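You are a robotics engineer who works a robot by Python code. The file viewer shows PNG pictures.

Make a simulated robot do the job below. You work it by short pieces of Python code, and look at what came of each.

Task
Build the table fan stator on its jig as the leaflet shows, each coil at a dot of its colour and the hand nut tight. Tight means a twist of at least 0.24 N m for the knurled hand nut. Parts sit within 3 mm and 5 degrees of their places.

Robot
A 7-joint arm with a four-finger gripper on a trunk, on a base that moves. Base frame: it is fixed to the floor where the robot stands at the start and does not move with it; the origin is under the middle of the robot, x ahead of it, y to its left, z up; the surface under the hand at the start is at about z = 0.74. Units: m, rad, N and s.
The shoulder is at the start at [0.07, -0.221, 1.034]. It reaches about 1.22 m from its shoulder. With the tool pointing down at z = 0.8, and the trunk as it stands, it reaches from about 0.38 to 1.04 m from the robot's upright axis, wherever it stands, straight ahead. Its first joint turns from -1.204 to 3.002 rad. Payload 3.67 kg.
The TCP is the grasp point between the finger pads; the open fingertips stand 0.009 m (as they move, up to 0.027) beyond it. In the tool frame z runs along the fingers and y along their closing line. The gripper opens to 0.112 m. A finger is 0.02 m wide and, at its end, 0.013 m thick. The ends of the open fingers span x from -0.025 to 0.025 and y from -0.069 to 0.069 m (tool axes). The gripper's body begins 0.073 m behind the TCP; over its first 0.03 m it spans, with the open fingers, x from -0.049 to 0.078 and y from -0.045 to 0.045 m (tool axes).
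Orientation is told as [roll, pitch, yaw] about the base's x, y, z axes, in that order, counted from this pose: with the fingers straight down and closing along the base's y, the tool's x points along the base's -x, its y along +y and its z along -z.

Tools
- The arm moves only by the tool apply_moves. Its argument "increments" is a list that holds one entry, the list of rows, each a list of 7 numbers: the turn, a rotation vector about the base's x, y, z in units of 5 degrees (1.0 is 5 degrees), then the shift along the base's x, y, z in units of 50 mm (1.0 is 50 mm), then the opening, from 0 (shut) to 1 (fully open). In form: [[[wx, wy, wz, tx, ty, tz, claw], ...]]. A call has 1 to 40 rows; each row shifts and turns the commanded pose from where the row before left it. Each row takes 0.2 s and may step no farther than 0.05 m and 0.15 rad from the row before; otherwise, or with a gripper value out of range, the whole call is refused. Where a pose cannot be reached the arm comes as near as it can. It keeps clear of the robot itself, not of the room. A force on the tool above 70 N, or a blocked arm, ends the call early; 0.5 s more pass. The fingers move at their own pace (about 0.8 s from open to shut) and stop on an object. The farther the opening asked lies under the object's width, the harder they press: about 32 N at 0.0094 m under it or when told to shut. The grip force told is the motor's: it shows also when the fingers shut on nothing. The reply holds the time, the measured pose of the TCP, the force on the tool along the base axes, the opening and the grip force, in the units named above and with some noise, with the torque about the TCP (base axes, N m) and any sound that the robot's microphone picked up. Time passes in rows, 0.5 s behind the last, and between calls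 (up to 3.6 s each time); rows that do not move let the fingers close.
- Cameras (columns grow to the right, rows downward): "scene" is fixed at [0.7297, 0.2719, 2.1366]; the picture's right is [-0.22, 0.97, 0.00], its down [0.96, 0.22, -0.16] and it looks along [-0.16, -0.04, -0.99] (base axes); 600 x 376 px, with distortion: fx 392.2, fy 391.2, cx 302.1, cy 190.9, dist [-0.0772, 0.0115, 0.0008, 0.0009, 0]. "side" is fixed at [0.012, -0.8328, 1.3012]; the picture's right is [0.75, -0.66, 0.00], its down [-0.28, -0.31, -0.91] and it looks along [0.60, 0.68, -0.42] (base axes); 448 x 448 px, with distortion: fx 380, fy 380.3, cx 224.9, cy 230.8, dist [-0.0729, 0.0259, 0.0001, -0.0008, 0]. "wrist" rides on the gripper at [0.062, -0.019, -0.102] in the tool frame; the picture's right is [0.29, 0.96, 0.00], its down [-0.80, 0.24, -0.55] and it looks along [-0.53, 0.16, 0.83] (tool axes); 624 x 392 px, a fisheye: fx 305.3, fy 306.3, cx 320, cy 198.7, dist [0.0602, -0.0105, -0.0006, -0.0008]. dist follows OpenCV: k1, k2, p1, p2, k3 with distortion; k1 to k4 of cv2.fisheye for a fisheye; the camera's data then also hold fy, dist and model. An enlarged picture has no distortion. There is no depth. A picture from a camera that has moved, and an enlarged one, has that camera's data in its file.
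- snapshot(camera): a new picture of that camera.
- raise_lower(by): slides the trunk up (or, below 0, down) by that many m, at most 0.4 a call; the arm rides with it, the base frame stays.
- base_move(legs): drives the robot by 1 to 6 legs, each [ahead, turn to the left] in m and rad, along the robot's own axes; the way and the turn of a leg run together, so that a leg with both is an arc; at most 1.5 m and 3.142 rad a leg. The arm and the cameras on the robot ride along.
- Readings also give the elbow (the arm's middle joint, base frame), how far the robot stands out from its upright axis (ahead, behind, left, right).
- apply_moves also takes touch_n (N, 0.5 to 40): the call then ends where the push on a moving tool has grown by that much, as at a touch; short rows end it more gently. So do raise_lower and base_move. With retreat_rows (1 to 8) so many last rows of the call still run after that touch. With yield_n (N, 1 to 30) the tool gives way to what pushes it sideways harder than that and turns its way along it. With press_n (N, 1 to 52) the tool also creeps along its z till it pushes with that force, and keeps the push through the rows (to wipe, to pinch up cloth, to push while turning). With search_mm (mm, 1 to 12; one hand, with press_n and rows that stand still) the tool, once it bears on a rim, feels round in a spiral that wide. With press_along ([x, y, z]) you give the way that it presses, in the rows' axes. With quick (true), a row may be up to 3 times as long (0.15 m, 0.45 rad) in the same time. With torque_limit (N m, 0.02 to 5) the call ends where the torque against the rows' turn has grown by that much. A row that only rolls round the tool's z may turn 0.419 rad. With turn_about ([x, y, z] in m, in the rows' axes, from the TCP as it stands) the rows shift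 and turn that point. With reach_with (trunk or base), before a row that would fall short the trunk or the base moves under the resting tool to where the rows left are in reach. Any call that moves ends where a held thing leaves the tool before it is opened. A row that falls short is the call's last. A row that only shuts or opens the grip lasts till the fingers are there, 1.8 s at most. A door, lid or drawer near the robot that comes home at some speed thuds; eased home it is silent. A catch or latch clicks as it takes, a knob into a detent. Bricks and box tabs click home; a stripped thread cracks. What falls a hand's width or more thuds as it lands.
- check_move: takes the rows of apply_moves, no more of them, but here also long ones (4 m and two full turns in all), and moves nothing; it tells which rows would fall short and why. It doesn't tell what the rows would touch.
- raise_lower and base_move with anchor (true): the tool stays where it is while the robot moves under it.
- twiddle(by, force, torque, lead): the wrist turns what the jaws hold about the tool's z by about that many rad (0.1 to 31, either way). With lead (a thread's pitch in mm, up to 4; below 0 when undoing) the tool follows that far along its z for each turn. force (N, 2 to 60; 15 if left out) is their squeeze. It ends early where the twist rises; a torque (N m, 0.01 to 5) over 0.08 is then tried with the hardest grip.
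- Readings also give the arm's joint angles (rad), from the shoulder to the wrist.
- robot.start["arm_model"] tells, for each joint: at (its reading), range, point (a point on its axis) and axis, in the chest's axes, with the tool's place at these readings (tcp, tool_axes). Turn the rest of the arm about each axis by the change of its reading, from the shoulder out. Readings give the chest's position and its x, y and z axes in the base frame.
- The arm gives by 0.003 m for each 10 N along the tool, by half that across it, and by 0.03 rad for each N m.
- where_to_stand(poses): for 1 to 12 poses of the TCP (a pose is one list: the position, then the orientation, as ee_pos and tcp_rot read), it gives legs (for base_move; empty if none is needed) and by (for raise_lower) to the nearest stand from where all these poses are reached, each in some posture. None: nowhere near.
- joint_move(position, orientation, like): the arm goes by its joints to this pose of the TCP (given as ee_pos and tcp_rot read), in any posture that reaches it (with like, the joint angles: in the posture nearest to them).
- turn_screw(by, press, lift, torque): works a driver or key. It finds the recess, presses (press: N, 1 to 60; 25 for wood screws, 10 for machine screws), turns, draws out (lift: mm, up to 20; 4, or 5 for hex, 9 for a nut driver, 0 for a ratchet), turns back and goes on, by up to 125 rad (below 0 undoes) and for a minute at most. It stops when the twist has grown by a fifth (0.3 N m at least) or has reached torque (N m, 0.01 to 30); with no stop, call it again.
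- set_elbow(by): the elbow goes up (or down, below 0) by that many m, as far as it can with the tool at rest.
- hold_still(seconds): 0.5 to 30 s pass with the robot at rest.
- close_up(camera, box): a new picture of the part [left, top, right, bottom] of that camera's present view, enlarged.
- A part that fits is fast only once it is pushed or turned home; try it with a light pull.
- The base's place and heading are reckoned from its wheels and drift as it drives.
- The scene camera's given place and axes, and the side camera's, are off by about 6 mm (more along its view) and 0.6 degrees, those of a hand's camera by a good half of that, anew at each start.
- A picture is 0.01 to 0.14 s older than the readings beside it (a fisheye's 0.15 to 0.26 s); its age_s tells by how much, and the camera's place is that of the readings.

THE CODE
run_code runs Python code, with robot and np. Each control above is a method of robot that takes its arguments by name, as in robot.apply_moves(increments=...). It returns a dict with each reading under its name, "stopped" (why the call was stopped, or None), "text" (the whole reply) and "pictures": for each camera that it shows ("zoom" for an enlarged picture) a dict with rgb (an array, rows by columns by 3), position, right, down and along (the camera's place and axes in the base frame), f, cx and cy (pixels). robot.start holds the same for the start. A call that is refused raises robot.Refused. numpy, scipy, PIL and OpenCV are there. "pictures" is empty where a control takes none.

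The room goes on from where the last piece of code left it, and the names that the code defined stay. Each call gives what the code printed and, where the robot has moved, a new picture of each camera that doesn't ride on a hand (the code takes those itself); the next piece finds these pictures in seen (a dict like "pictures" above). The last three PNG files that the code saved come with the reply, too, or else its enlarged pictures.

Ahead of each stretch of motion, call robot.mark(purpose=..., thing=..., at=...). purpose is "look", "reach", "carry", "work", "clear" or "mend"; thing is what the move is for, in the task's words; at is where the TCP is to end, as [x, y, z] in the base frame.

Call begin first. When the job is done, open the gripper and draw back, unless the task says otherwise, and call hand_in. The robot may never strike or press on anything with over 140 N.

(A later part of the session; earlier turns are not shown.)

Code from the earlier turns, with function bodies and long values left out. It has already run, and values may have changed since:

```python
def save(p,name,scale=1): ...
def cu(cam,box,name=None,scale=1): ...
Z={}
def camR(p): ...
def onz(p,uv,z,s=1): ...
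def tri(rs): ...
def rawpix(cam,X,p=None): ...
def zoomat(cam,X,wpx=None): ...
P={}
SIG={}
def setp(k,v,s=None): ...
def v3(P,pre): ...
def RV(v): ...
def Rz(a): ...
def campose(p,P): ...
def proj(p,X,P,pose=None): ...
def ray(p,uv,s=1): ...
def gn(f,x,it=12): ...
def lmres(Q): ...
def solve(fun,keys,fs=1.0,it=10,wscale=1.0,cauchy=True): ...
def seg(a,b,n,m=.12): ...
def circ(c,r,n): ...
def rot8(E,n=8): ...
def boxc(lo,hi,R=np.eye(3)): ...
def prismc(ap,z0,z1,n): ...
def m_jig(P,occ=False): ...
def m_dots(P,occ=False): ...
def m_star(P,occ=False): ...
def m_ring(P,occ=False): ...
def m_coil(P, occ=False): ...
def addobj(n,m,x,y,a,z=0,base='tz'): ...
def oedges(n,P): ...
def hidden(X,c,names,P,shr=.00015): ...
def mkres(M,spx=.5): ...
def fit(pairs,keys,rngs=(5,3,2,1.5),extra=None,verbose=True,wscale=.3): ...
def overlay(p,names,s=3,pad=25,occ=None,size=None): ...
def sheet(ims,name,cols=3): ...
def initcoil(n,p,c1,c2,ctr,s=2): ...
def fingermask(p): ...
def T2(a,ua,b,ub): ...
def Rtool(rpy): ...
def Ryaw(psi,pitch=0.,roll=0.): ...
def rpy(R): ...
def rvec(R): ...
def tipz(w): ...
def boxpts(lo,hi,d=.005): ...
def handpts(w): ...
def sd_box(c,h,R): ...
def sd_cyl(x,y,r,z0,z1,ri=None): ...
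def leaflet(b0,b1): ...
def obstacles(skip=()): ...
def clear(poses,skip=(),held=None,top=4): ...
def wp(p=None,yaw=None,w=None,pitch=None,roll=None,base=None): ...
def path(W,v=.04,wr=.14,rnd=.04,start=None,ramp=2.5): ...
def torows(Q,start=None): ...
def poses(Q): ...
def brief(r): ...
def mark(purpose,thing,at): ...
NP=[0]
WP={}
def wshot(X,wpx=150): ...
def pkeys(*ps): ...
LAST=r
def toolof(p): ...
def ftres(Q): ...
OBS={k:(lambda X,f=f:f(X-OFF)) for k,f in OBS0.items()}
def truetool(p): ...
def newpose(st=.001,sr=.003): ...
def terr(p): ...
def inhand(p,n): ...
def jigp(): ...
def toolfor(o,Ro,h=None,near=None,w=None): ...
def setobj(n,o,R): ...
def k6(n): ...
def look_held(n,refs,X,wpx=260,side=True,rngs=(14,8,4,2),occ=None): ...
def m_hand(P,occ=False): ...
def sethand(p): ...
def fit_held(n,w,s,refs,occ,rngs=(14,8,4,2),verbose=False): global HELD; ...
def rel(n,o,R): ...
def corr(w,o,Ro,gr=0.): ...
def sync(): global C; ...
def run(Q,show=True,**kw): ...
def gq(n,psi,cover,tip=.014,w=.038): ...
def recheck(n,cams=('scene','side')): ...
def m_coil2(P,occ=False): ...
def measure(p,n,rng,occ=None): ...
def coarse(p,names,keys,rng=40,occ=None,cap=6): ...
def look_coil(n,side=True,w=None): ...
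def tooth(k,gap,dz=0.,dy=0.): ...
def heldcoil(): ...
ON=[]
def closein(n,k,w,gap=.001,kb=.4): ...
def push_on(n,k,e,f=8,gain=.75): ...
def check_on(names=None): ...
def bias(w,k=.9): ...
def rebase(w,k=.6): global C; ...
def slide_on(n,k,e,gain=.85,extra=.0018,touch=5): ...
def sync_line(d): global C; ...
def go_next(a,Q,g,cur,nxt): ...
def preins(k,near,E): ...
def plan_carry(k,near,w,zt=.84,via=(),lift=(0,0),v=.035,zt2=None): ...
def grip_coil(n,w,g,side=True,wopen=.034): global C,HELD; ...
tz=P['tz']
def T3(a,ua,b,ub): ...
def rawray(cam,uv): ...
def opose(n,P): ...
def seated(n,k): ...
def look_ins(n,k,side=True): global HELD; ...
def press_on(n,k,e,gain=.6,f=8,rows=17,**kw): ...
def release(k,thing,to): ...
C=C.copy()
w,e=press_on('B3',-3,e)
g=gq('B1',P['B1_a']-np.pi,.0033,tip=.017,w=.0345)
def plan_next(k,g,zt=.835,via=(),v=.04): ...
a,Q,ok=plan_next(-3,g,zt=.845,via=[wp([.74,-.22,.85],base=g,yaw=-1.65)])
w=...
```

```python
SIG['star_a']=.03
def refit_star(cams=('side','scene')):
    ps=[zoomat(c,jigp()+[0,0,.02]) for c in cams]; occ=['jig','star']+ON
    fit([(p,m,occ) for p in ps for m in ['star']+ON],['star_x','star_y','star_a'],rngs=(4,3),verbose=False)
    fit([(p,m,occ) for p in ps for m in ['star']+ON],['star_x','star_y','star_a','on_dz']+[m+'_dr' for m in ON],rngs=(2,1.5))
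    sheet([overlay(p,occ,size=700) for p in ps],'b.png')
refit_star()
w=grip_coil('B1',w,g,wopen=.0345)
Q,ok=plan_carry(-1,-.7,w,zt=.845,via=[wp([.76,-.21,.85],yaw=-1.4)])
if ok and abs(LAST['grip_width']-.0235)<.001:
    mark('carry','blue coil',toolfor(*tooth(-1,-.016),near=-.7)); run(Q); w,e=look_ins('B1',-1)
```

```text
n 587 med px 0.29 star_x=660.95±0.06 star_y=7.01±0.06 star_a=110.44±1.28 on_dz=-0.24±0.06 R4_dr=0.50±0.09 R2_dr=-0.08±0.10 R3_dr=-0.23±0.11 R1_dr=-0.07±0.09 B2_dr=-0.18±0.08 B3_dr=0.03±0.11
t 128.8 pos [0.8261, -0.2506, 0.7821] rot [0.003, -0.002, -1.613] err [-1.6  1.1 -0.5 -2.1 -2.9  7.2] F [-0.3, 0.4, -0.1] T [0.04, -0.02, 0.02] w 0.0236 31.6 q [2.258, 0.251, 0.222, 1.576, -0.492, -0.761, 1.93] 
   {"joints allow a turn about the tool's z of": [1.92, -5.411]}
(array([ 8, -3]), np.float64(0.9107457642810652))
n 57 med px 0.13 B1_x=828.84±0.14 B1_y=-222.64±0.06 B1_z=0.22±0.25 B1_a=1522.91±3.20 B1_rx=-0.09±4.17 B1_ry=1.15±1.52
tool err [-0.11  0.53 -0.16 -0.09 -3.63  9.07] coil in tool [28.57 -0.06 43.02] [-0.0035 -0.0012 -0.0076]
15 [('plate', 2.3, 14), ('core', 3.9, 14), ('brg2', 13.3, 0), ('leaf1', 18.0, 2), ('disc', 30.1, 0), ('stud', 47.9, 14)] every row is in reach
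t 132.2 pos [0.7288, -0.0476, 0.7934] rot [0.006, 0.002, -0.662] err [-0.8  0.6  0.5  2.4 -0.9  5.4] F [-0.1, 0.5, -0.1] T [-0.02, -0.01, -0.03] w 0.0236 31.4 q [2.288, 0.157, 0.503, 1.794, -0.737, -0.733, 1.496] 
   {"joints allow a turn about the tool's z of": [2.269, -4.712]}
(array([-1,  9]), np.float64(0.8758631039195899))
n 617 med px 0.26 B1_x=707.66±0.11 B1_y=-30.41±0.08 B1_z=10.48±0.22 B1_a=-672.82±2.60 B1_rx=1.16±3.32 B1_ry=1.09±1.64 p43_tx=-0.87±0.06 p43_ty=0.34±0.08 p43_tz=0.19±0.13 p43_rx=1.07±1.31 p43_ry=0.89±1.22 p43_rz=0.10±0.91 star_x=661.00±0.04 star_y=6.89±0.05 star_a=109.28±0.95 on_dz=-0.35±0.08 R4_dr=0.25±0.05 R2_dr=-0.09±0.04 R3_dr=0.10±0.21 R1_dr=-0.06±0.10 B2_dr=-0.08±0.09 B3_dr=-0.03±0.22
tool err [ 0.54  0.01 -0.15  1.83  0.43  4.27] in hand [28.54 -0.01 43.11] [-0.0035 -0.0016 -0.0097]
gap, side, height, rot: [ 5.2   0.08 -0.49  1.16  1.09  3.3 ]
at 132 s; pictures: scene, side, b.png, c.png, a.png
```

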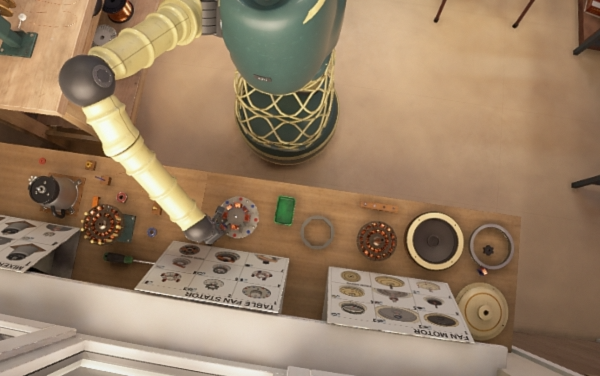

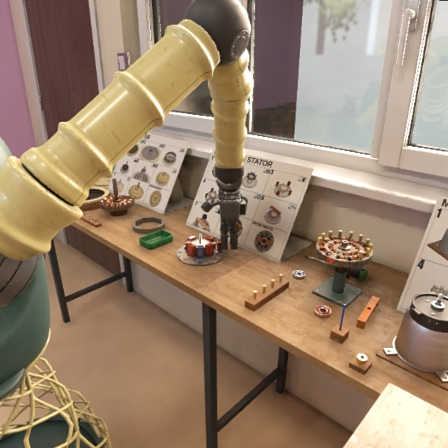

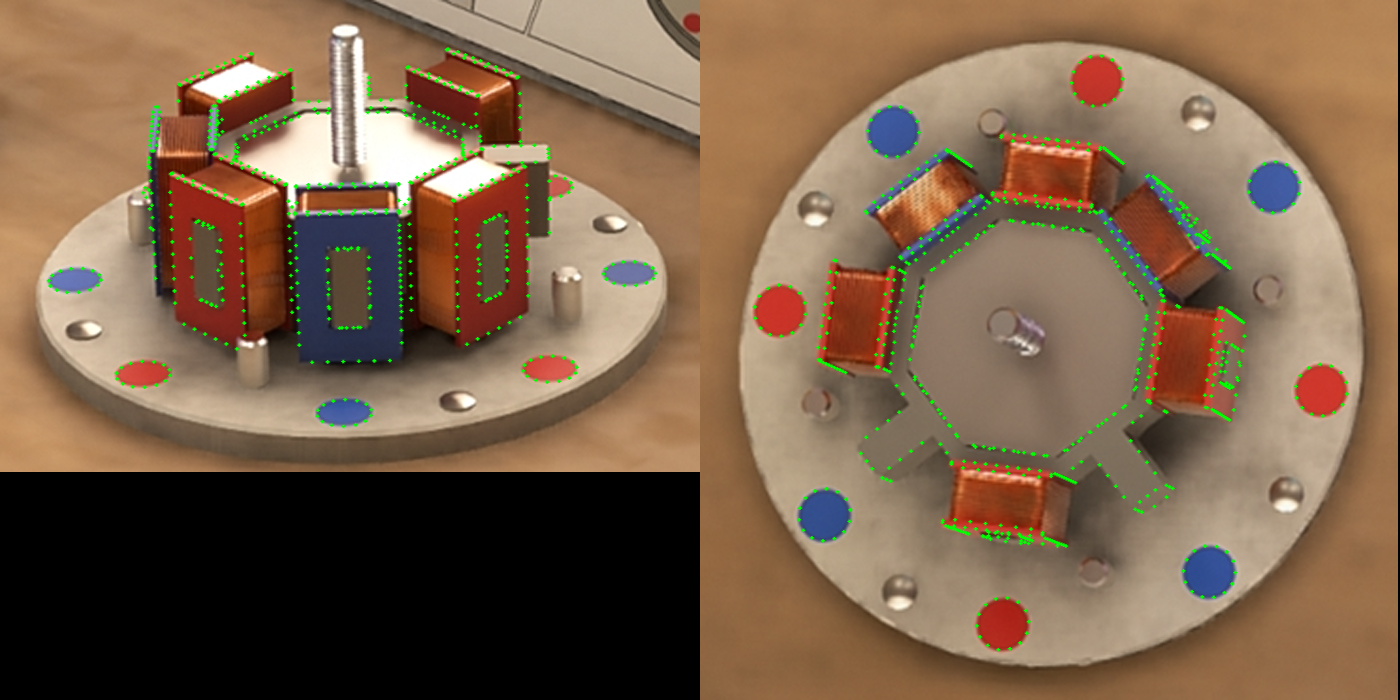

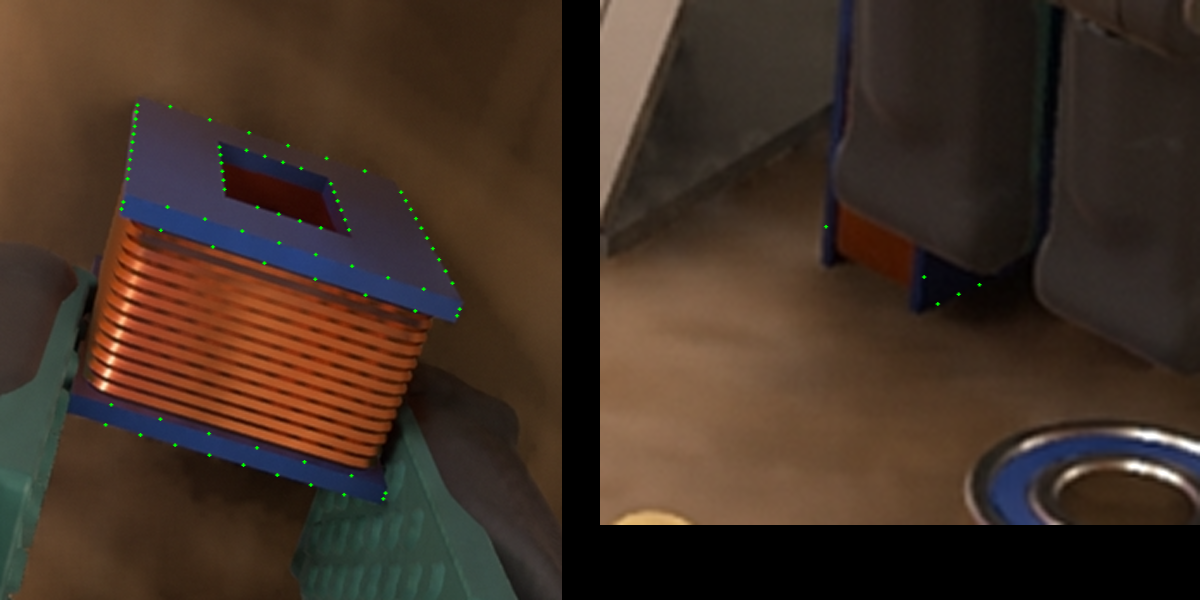

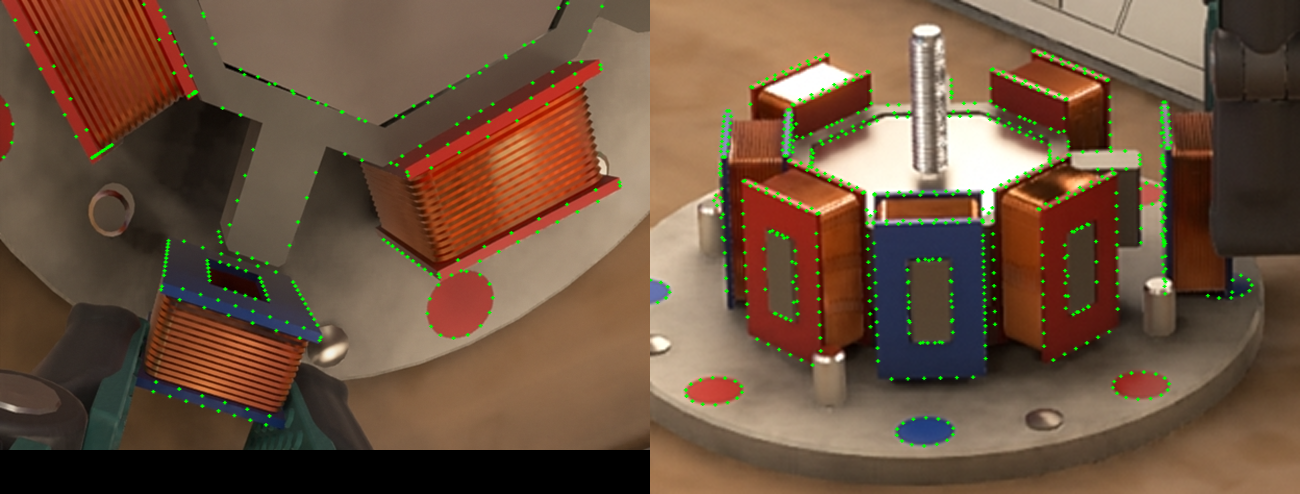

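```python
w,e=press_on('B1',-1,e,gain=.4)
Z['sc_far2']=cu('scene',[420,240,560,345],'b.png',2); Z['sc_far2']['cam']='scene'
Z['side_far2']=zoomat('side',[.66,.89,.76]); save(Z['side_far2'],'c.png',2.4)
```

```text
t 135.7 pos [0.714, -0.0334, 0.7935] rot [0.007, -0.004, -0.665] err [-13.8  13.5   0.4  -0.5  -6.2   4.4] F [7.0, -5.0, 0.8] T [-0.08, -0.09, -0.03] w 0.0236 31.8 q [2.309, 0.131, 0.503, 1.829, -0.728, -0.707, 1.527] 
   {'mean force': [3.29, -2.07, 0.67], "joints allow a turn about the tool's z of": [2.094, -4.887]}
(array([-5,  1]), np.float64(0.9385451193368223))
n 691 med px 0.29 B1_x=692.03±0.52 B1_y=-16.16±0.39 B1_z=10.63±0.26 B1_a=-662.96±4.56 B1_rx=50.74±15.28 B1_ry=-6.93±6.65 p44_tx=0.08±0.05 p44_ty=0.53±0.05 p44_tz=-0.23±0.09 p44_rx=0.58±1.06 p44_ry=1.66±1.07 p44_rz=-1.54±0.73 star_x=660.89±0.03 star_y=6.86±0.03 star_a=107.54±0.87 on_dz=-0.32±0.06 R4_dr=0.38±0.04 R2_dr=-0.06±0.04 R3_dr=0.21±0.18 R1_dr=-0.05±0.10 B2_dr=-0.06±0.09 B3_dr=-0.03±0.09
tool err [ 1.51 -1.09  0.15  1.01 -3.79  3.38] in hand [28.31  1.49 43.36] [ 0.0441 -0.0058  0.0029]
gap, side, height, rot: [-15.99   0.63  -0.34  50.8   -6.55  14.89]
at 136 s; pictures: scene, side, a.png, b.png, c.png
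```

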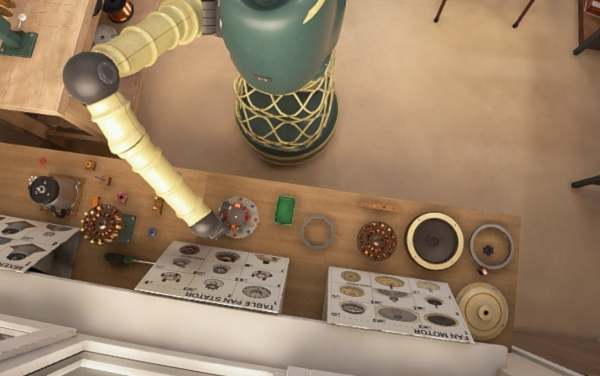

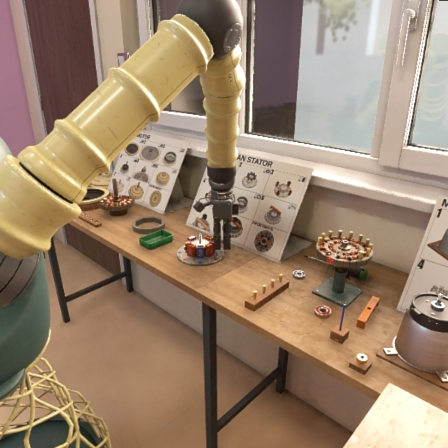

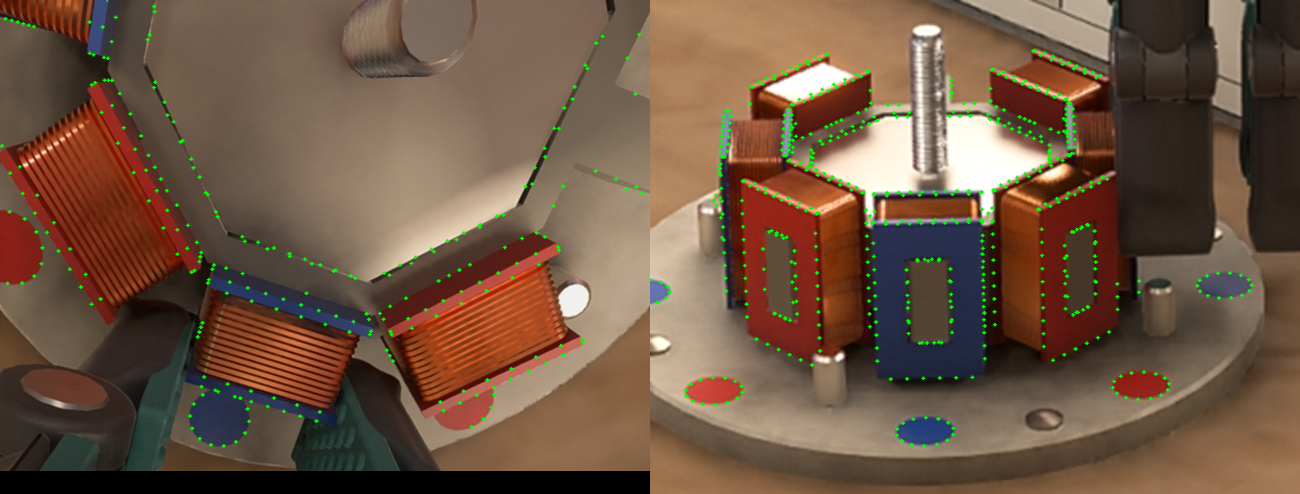

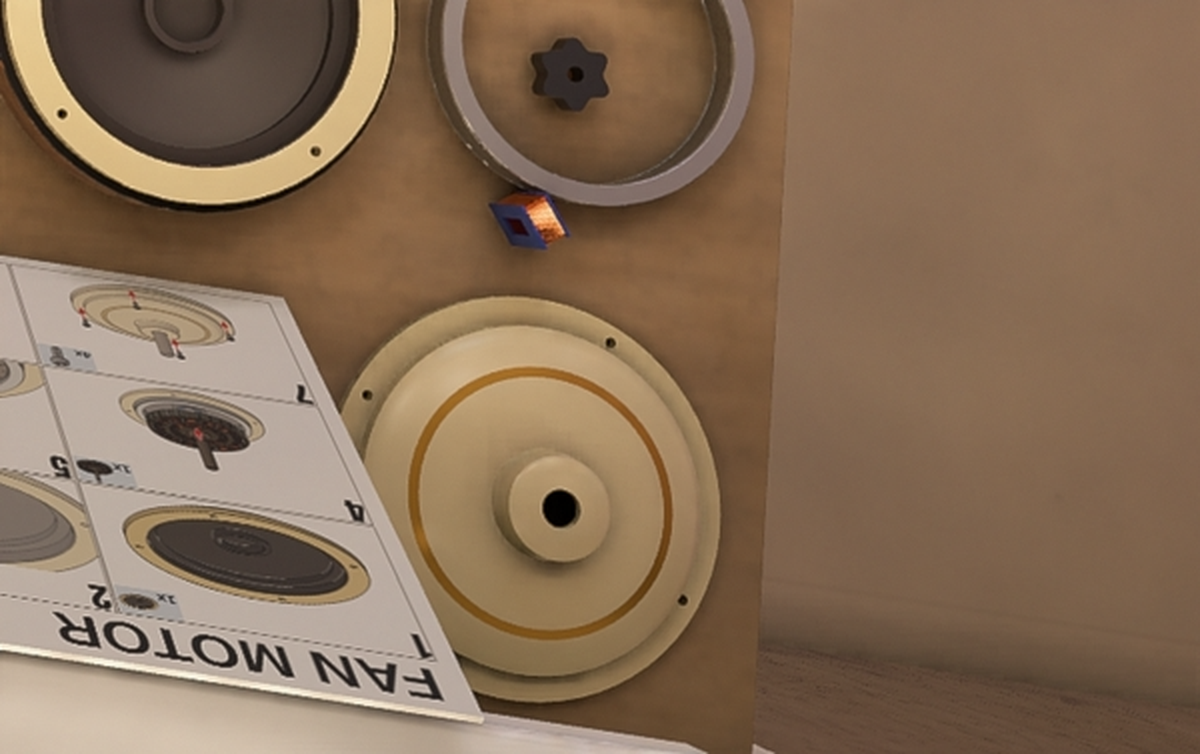

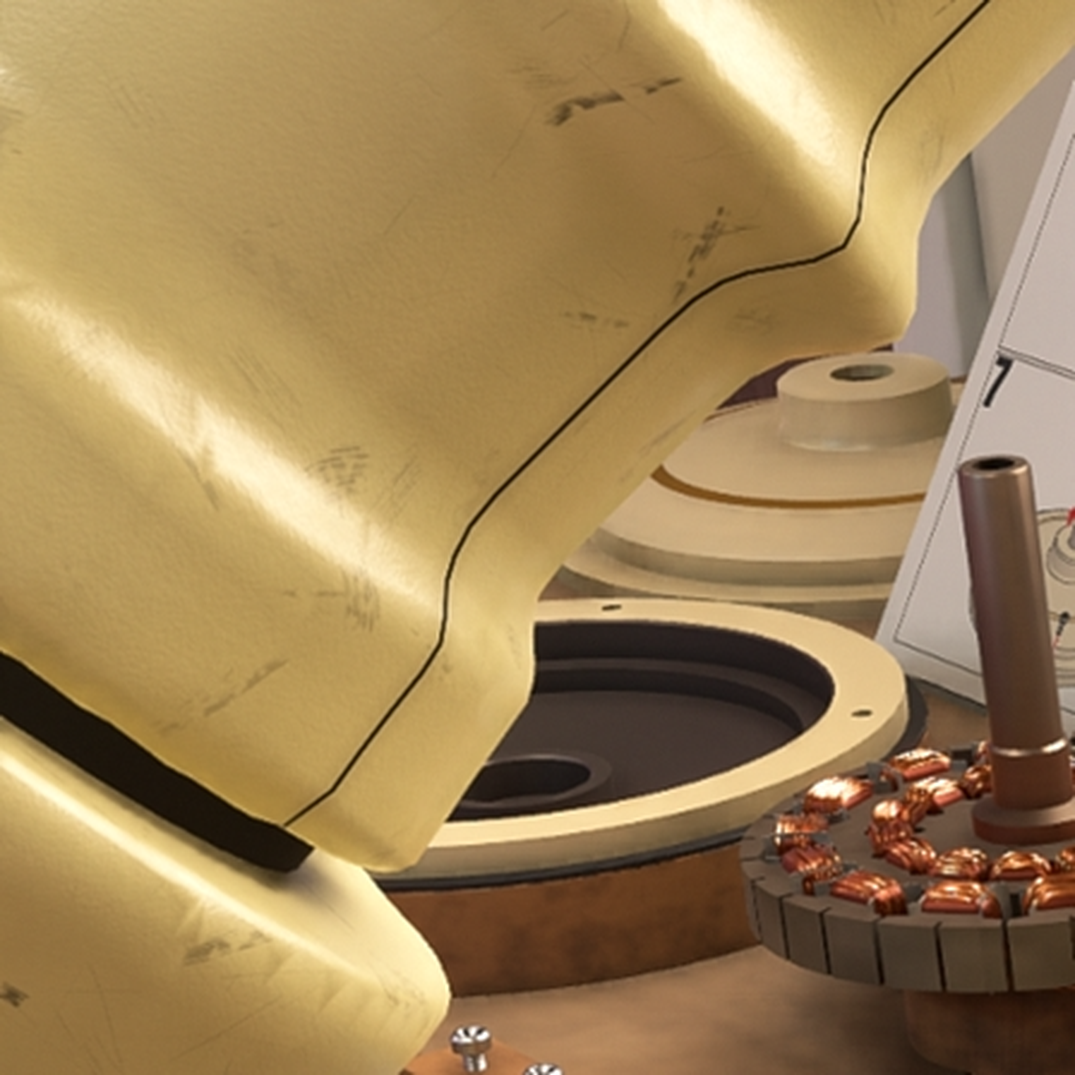

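```python
seated('B1',-1)
print('cover hub',T3('sc_far2',(561,508),'side_far',(972,175)),'hole',T3('sc_far2',(610,343),'side_far',(765,289)))
def circfit(p,uvs,z,s=2):
    X=np.array([onz(p,uv,z,s)[:2] for uv in uvs]); c=np.linalg.lstsq(np.c_[2*X,np.ones(len(X))],(X**2).sum(1),rcond=None)[0]; return c[:2].round(4),round(float(np.sqrt(c[2]+c[:2]@c[:2])),4)
print('rim',circfit(Z['sc_far2'],[(505,295),(720,500),(530,701),(352,395)],tz+.005),'dome',circfit(Z['sc_far2'],[(515,326),(697,500),(540,677),(367,450)],tz+.013))
print('gring',circfit(Z['sc_far'],[(605,27),(908,330),(640,604),(333,310)],tz+.02),circfit(Z['sc_far'],[(600,63),(870,330),(630,567),(370,310)],tz+.02))
print('nut',T3('sc_far',(578,363),'side_far',(492,346)),[onz(Z['sc_far'],uv,tz+.016,2).round(4) for uv in [(574,295),(584,431)]])
g=gq('B4',P['B4_a'],.0033,tip=.02,w=.0345)
o,R=tooth(-1,0); a=wp(C[:3]+R[:,0]*.0008,w=.031); b=wp(C[:3]+R[:,0]*.009+[0,0,.003],base=a,roll=0,pitch=0)
Q=path([b,wp([b[0]+.002,b[1]-.002,.88],base=b),wp([.68,.42,.95],base=g)],start=a,v=.045,rnd=.05)
print(len(Q),clear(poses(Q),skip=['core']),robot.check_move(increments=[torows(Q[:40],a)])['text'])
```

```text
cover hub (array([0.7866, 0.9162, 0.046 ]), [0.07, 0.07]) hole (array([0.7018, 0.947 , 0.0057]), [0.31, 0.31])
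rim (array([0.7864, 0.9174]), 0.0989) dome (array([0.7875, 0.9162]), 0.0847)
gring (array([0.5563, 0.9114]), 0.0799) (array([0.5564, 0.9113]), 0.0696)
nut (array([0.5725, 0.9027, 0.0191]), [0.1, 0.1]) [array([0.5539, 0.9   , 0.7552]), array([0.5905, 0.9086, 0.7552])]
15 [('plate', np.float64(23.5), 0), ('table', np.float64(31.9), 0), ('leaf1', np.float64(35.3), 0), ('stud', np.float64(44.8), 0)] every row is in reach
at 136 s; pictures: scene, side
```

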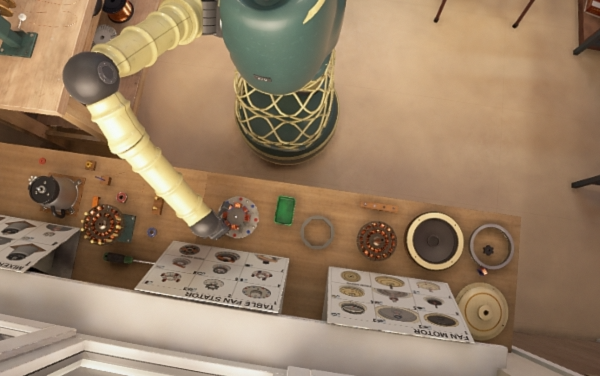

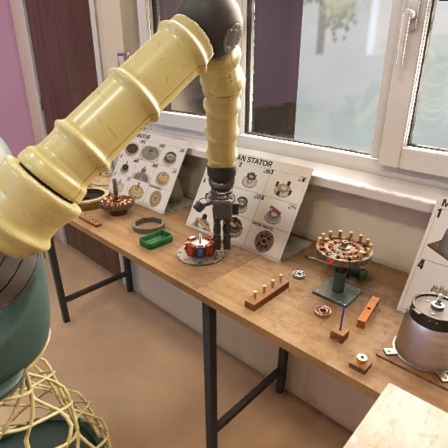

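```python
OBS['cover']=sd_cyl(.7866,.9166,.099,.73,tz+.0062); OBS['dome']=sd_cyl(.7866,.9166,.085,.73,tz+.018); OBS['dome2']=sd_cyl(.7866,.9166,.076,.73,tz+.027); OBS['dome3']=sd_cyl(.7866,.9166,.06,.73,tz+.047)
OBS['gring']=sd_cyl(.5563,.9114,.080,.73,tz+.022,.0696); OBS['nut']=sd_cyl(.5725,.9027,.019,.73,tz+.019)
for psi in (-.883,2.259):
    for tip in (.016,.02,.024): print(psi,tip,clear(poses([gq('B4',psi,.0035,tip=tip,w=.034)]),skip=['B4']))
release(-1,'blue coil',Q[3]); mark('reach','blue coil',g); run(Q)
check_on()
r=robot.base_move(legs=[[0,1.5],[.29,0],[0,-.9]],anchor=True); LAST=r; print(r['text'])
save(robot.snapshot(camera='wrist')['pictures']['wrist'],'c.png',1.6)
```

```text
-0.883 0.016 [('gring', np.float64(5.2), 0), ('dome', np.float64(7.1), 0), ('cover', np.float64(9.7), 0), ('dome2', np.float64(11.8), 0)]
-0.883 0.02 [('gring', np.float64(5.2), 0), ('dome', np.float64(7.4), 0), ('dome2', np.float64(13.7), 0), ('cover', np.float64(13.7), 0)]
-0.883 0.024 [('gring', np.float64(5.6), 0), ('dome', np.float64(9.3), 0), ('dome2', np.float64(16.1), 0), ('cover', np.float64(17.7), 0)]
2.259 0.016 [('gring', np.float64(-5.1), 0), ('nut', np.float64(4.4), 0), ('table', np.float64(15.9), 0), ('cover', np.float64(19.0), 0)]
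2.259 0.02 [('gring', np.float64(-2.1), 0), ('nut', np.float64(4.5), 0), ('table', np.float64(19.9), 0), ('cover', np.float64(21.3), 0)]
2.259 0.024 [('gring', np.float64(1.9), 0), ('nut', np.float64(6.6), 0), ('table', np.float64(23.9), 0), ('cover', np.float64(24.1), 0)]
t 141.1 pos [0.6795, 0.422, 0.95] rot [0.003, -0.003, -0.881] err [-0.5  2.   0.  -0.4 -4.2  1.9] F [0.6, -0.7, 0.2] T [0.03, -0.03, 0.02] w 0.0344 0.1 q [1.95, -0.304, 1.346, 1.077, -1.094, -1.459, 2.192] 
   {"joints allow a turn about the tool's z of": [0.873, -5.236]}
t: 167.2
ee_pos: [0.6826, 0.4163, 0.9498]
tcp_rot: [-0.002, -0.002, -0.892]
wrist_force: [-0.3, 0.4, 0.5]
ft_torque: [0.02, 0.03, 0.01]
grip_width: 0.0344
grasp_force: 0.0
joint angles: [1.733, 1.042, 1.669, 2.086, -1.382, -1.738, 2.541]
elbow: [0.6802, -0.0586, 1.0873]
trunk travel left (down, up): [-0.483, 0.357]
robot x, y, heading: [0.0198, 0.2874, 0.588]
stands out: [0.679, 0.28, 0.3, 0.735]
chest position: [0.0239, 0.2865, 1.0345]
chest axes: [[0.8323, 0.5543, -0.0003], [-0.5543, 0.8323, 0.0004], [0.0005, -0.0002, 1.0]]
at 167 s; pictures: scene, side, b.png, c.png
```

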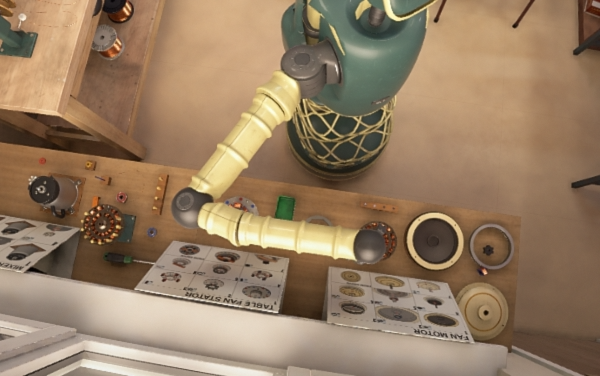

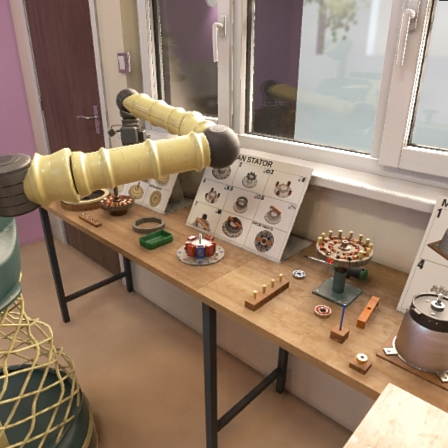

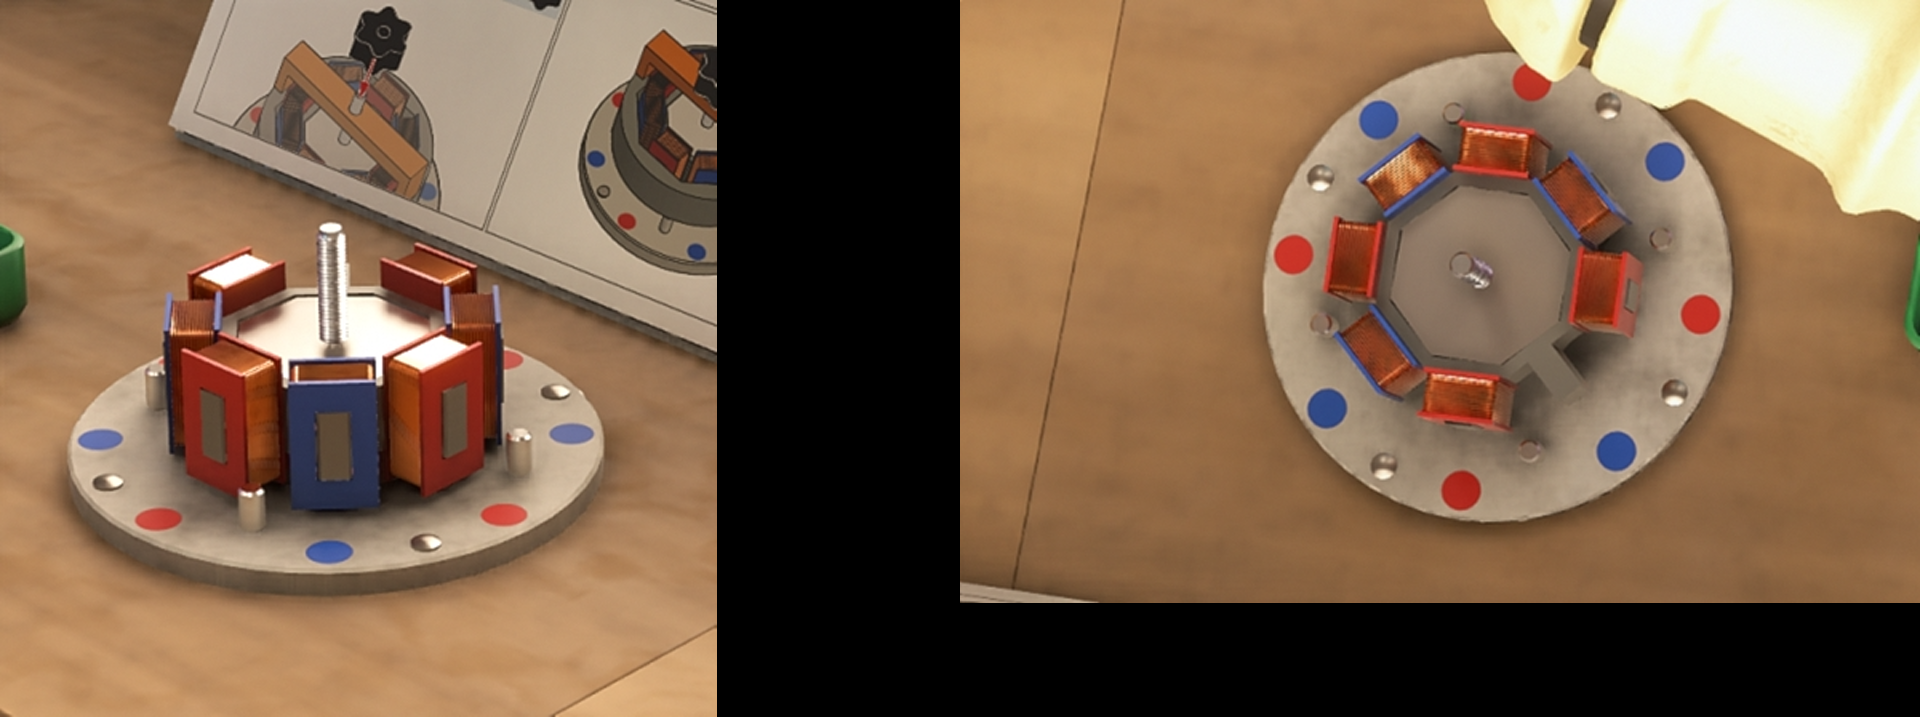

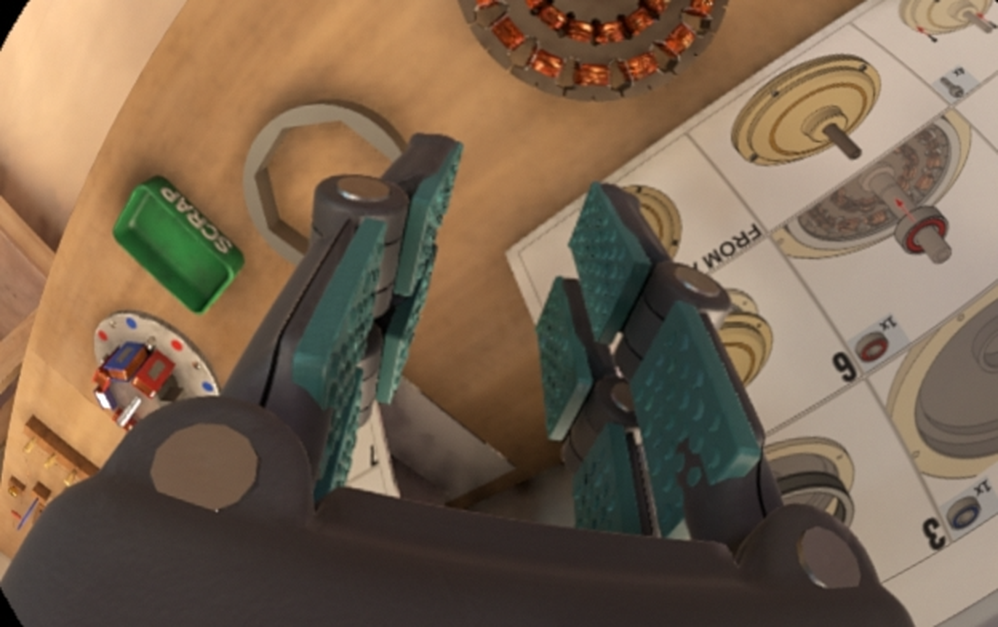

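```python
sync(); print(seen['side']['position'],seen['scene']['position'])
newpose(.01,.002); q_=WP[LAST['t']]; SIG[q_+'_rz']=.02; SIG[q_+'_tz']=.001
wa=wshot([P['ring_x']-.01,P['ring_y'],tz+.02],130); wb=wshot(jigp(),90); sethand(wa)
print(coarse(wa,['ring'],pkeys(wa)[:2],70,['ring','hand']))
fit([(wa,'ring',['ring','hand'])],pkeys(wa),rngs=(8,5,3))
sethand(wa)
fit([(wa,'ring',['ring','hand']),(wb,'jig',['jig','star','hand']+ON)],pkeys(wa),rngs=(6,4,2))
sheet([overlay(wa,['ring'],size=600),overlay(wb,['jig','star']+ON,size=600)],'a.png')
```

```text
[ 0.012  -0.8328  1.3012] [0.7297 0.2719 2.1366]
(array([1, 9]), np.float64(0.9491385612208484))
n 89 med px 0.3 p45_tx=-1.86±0.57 p45_ty=0.35±0.30 p45_tz=-0.75±0.52 p45_rx=2.49±1.58 p45_ry=-0.41±1.73 p45_rz=1.15±3.62
n 85 med px 0.29 p45_tx=-1.96±0.37 p45_ty=0.08±0.13 p45_tz=-0.76±0.57 p45_rx=3.64±1.17 p45_ry=-0.49±1.80 p45_rz=1.60±0.64
at 167 s; pictures: a.png
```

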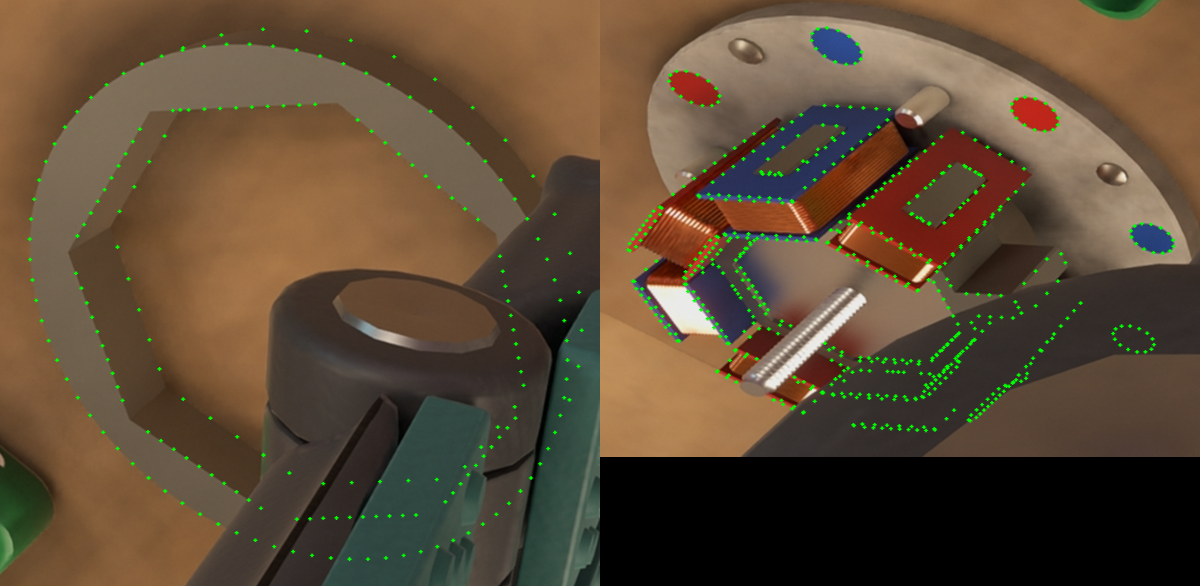

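```python
def newpose(st=.001,sr=.003):
    NP[0]+=1; WP[LAST['t']]=q=f'p{NP[0]}'
    for a in 'xyz': setp(f'{q}_t{a}',0,st if a=='z' else max(st,.003)); setp(f'{q}_r{a}',0,sr)
g=gq('B4',P['B4_a'],.0033,tip=.018,w=.0345)
C[0]-=.002
Q=path([wp([g[0],.75,.945],base=g),wp([g[0],g[1],.88],base=g),wp([g[0],g[1],tz+.076],base=g)],v=.045,rnd=.05)
c=clear(poses(Q)); ck=robot.check_move(increments=[torows(np.vstack([Q,g]))])['text']; print(len(Q),c,ck)
if ck.startswith('every'):
    run(Q); print(LAST['elbow']); w=look_coil('B4'); save(robot.snapshot(camera='wrist')['pictures']['wrist'],'c.png',1.6)
```

```text
15 [('B4', np.float64(12.1), 14), ('dome2', np.float64(27.1), 14), ('gring', np.float64(27.5), 14), ('dome', np.float64(31.7), 14)] every row is in reach
t 170.8 pos [0.6698, 0.8672, 0.8135] rot [0.001, -0.001, -0.881] err [ 0.5 -1.1 -1.7 -0.1 -1.4  1.9] F [-0.6, -0.1, 1.0] T [0.02, -0.02, -0.01] w 0.0344 0.1 q [1.581, 0.168, 1.55, 1.215, -1.557, -1.555, 2.517] 
   {"joints allow a turn about the tool's z of": [0.524, -5.411]}
[0.6615, 0.3887, 1.0446]
(array([15, 31]), np.float64(0.8974568572175725))
n 57 med px 0.15 p46_tx=-4.17±0.15 p46_ty=0.31±0.10 p46_tz=0.35±0.27 p46_rx=0.02±1.91 p46_ry=1.30±2.26 p46_rz=0.09±3.00 B4_a=-873.79±4.23
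tool err [-2.06  0.53 -0.69  1.62 -0.48  2.42] coil in tool [27.41  1.22 75.34] [-0.0014 -0.0009  0.0067]
at 171 s; pictures: scene, side, a.png, c.png
```

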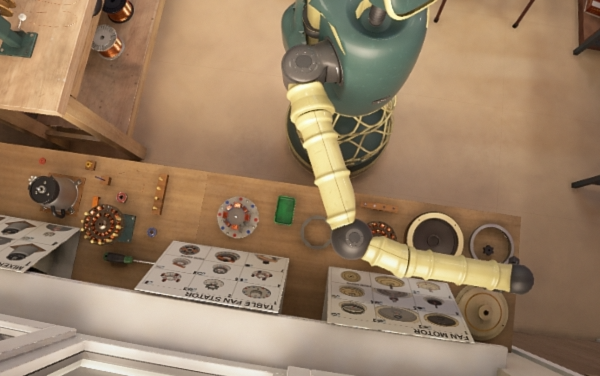

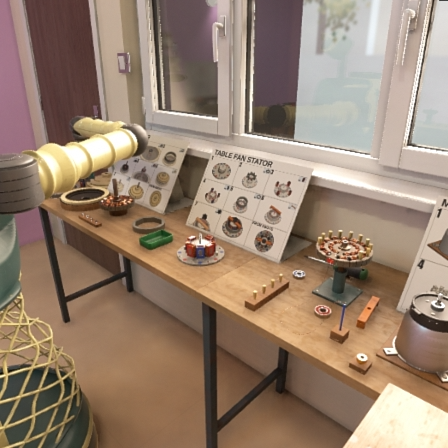

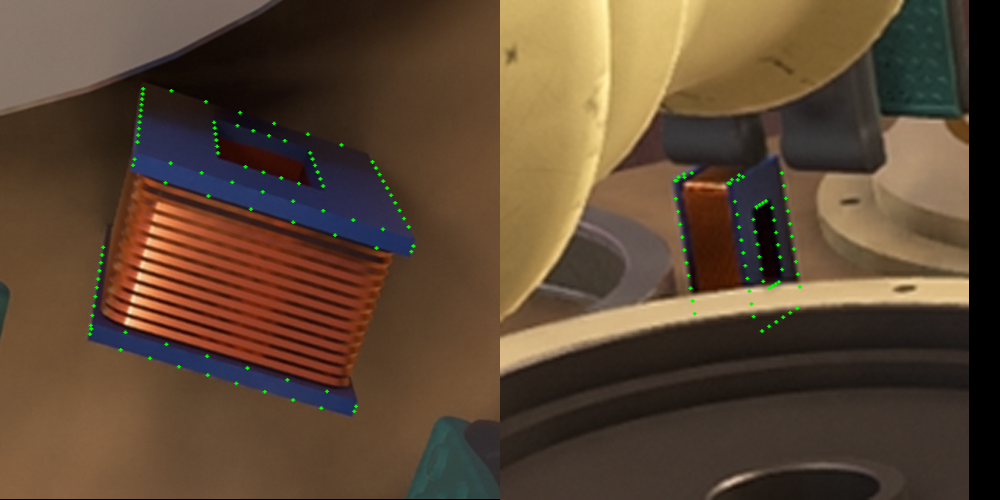

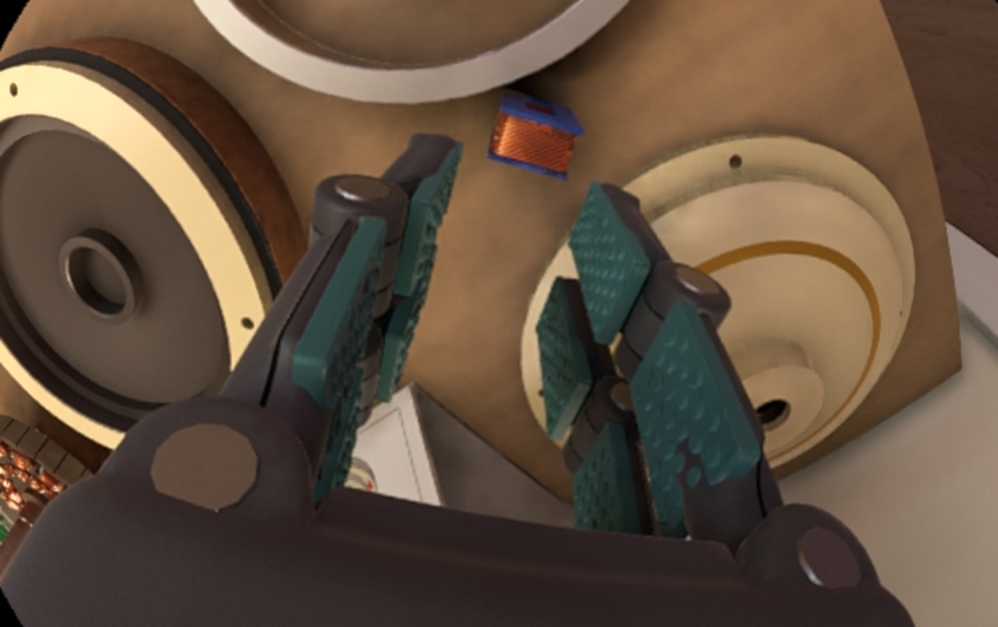

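```python
w=grip_coil('B4',w,g,wopen=.0345)
Q,ok=plan_carry(1,.88,w,zt=.93,via=[wp([.66,.70,.95],yaw=-.6),wp([.66,.40,.95],yaw=.3)],v=.048,zt2=.86)
```

```text
t 172.4 pos [0.6732, 0.8676, 0.7853] rot [0.001, 0.002, -0.872] err [ 3.3 -0.6  0.9  2.2  0.5  3.8] F [-0.3, -0.2, -0.2] T [-0.02, 0.02, 0.0] w 0.0236 32.2 q [1.555, 0.169, 1.536, 1.211, -1.574, -1.529, 2.501] 
   {"joints allow a turn about the tool's z of": [0.524, -5.411]}
(array([11, 24]), np.float64(0.8561063021869553))
n 52 med px 0.12 B4_x=650.78±0.10 B4_y=890.93±0.08 B4_z=0.15±0.24 B4_a=-862.26±3.11 B4_rx=3.05±3.96 B4_ry=-1.20±1.54
tool err [ 0.9  -1.2   0.26  3.66  1.72  3.28] coil in tool [31.07  0.03 45.38] [ 0.002  -0.0051  0.0103]
26 [('plate', 2.3, 25), ('gring', 2.5, 0), ('core', 3.9, 25), ('dome', 20.1, 0), ('cover', 22.1, 0), ('dome2', 26.4, 0)] every row is in reach
at 172 s; pictures: scene, side, c.png
```

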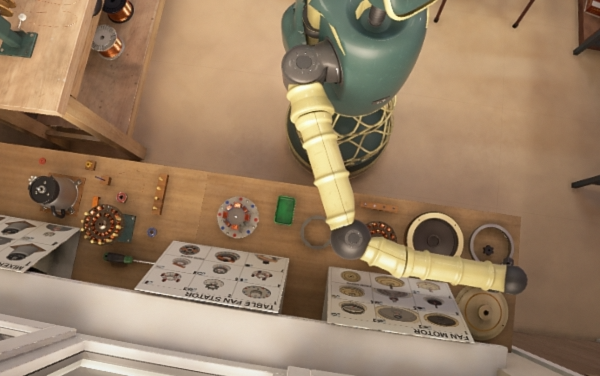

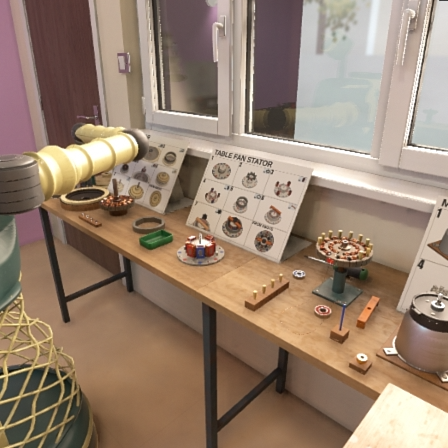

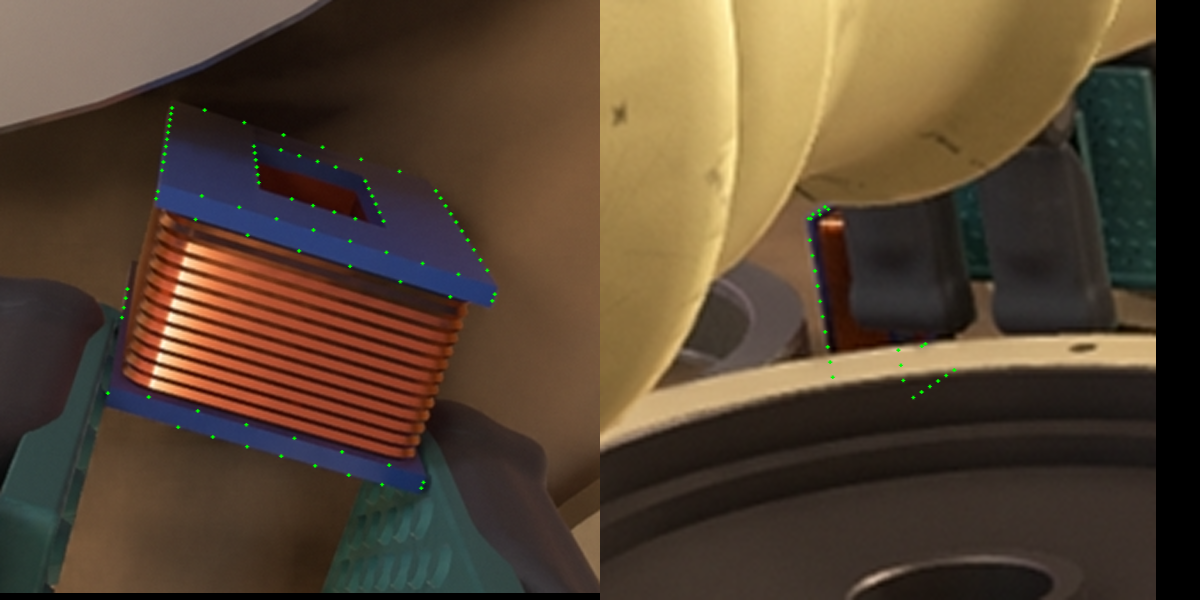

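```python
d=Rtool(C[3:6])[:,0]*.0020; q=wp(C[:3]+d,w=.030)
mark('mend','blue coil',q)
run(np.array([wp(w=.030),q]))
w=look_coil('B4',side=False)
```

```text
t 173.5 pos [0.6713, 0.8698, 0.7844] rot [0.001, 0.002, -0.872] err [2.7 0.1 0.  2.2 0.5 3.8] F [-0.2, 0.1, 0.3] T [0.01, 0.01, -0.02] w 0.0305 0.1 q [1.557, 0.166, 1.534, 1.208, -1.571, -1.527, 2.503] 
   {"joints allow a turn about the tool's z of": [0.524, -5.411]}
(array([ 5, 36]), np.float64(0.8141911799859459))
n 66 med px 0.24 p48_tx=-3.12±0.08 p48_ty=1.41±0.07 p48_tz=0.07±0.18 p48_rx=0.55±1.42 p48_ry=-0.01±1.59 p48_rz=0.04±3.00 B4_a=-861.58±3.94
tool err [ 0.73 -0.34  0.71  2.22 -0.56  3.95] coil in tool [28.42 -0.43 45.75] [ 0.0012 -0.0025  0.0103]
at 174 s; pictures: scene, side, a.png
```

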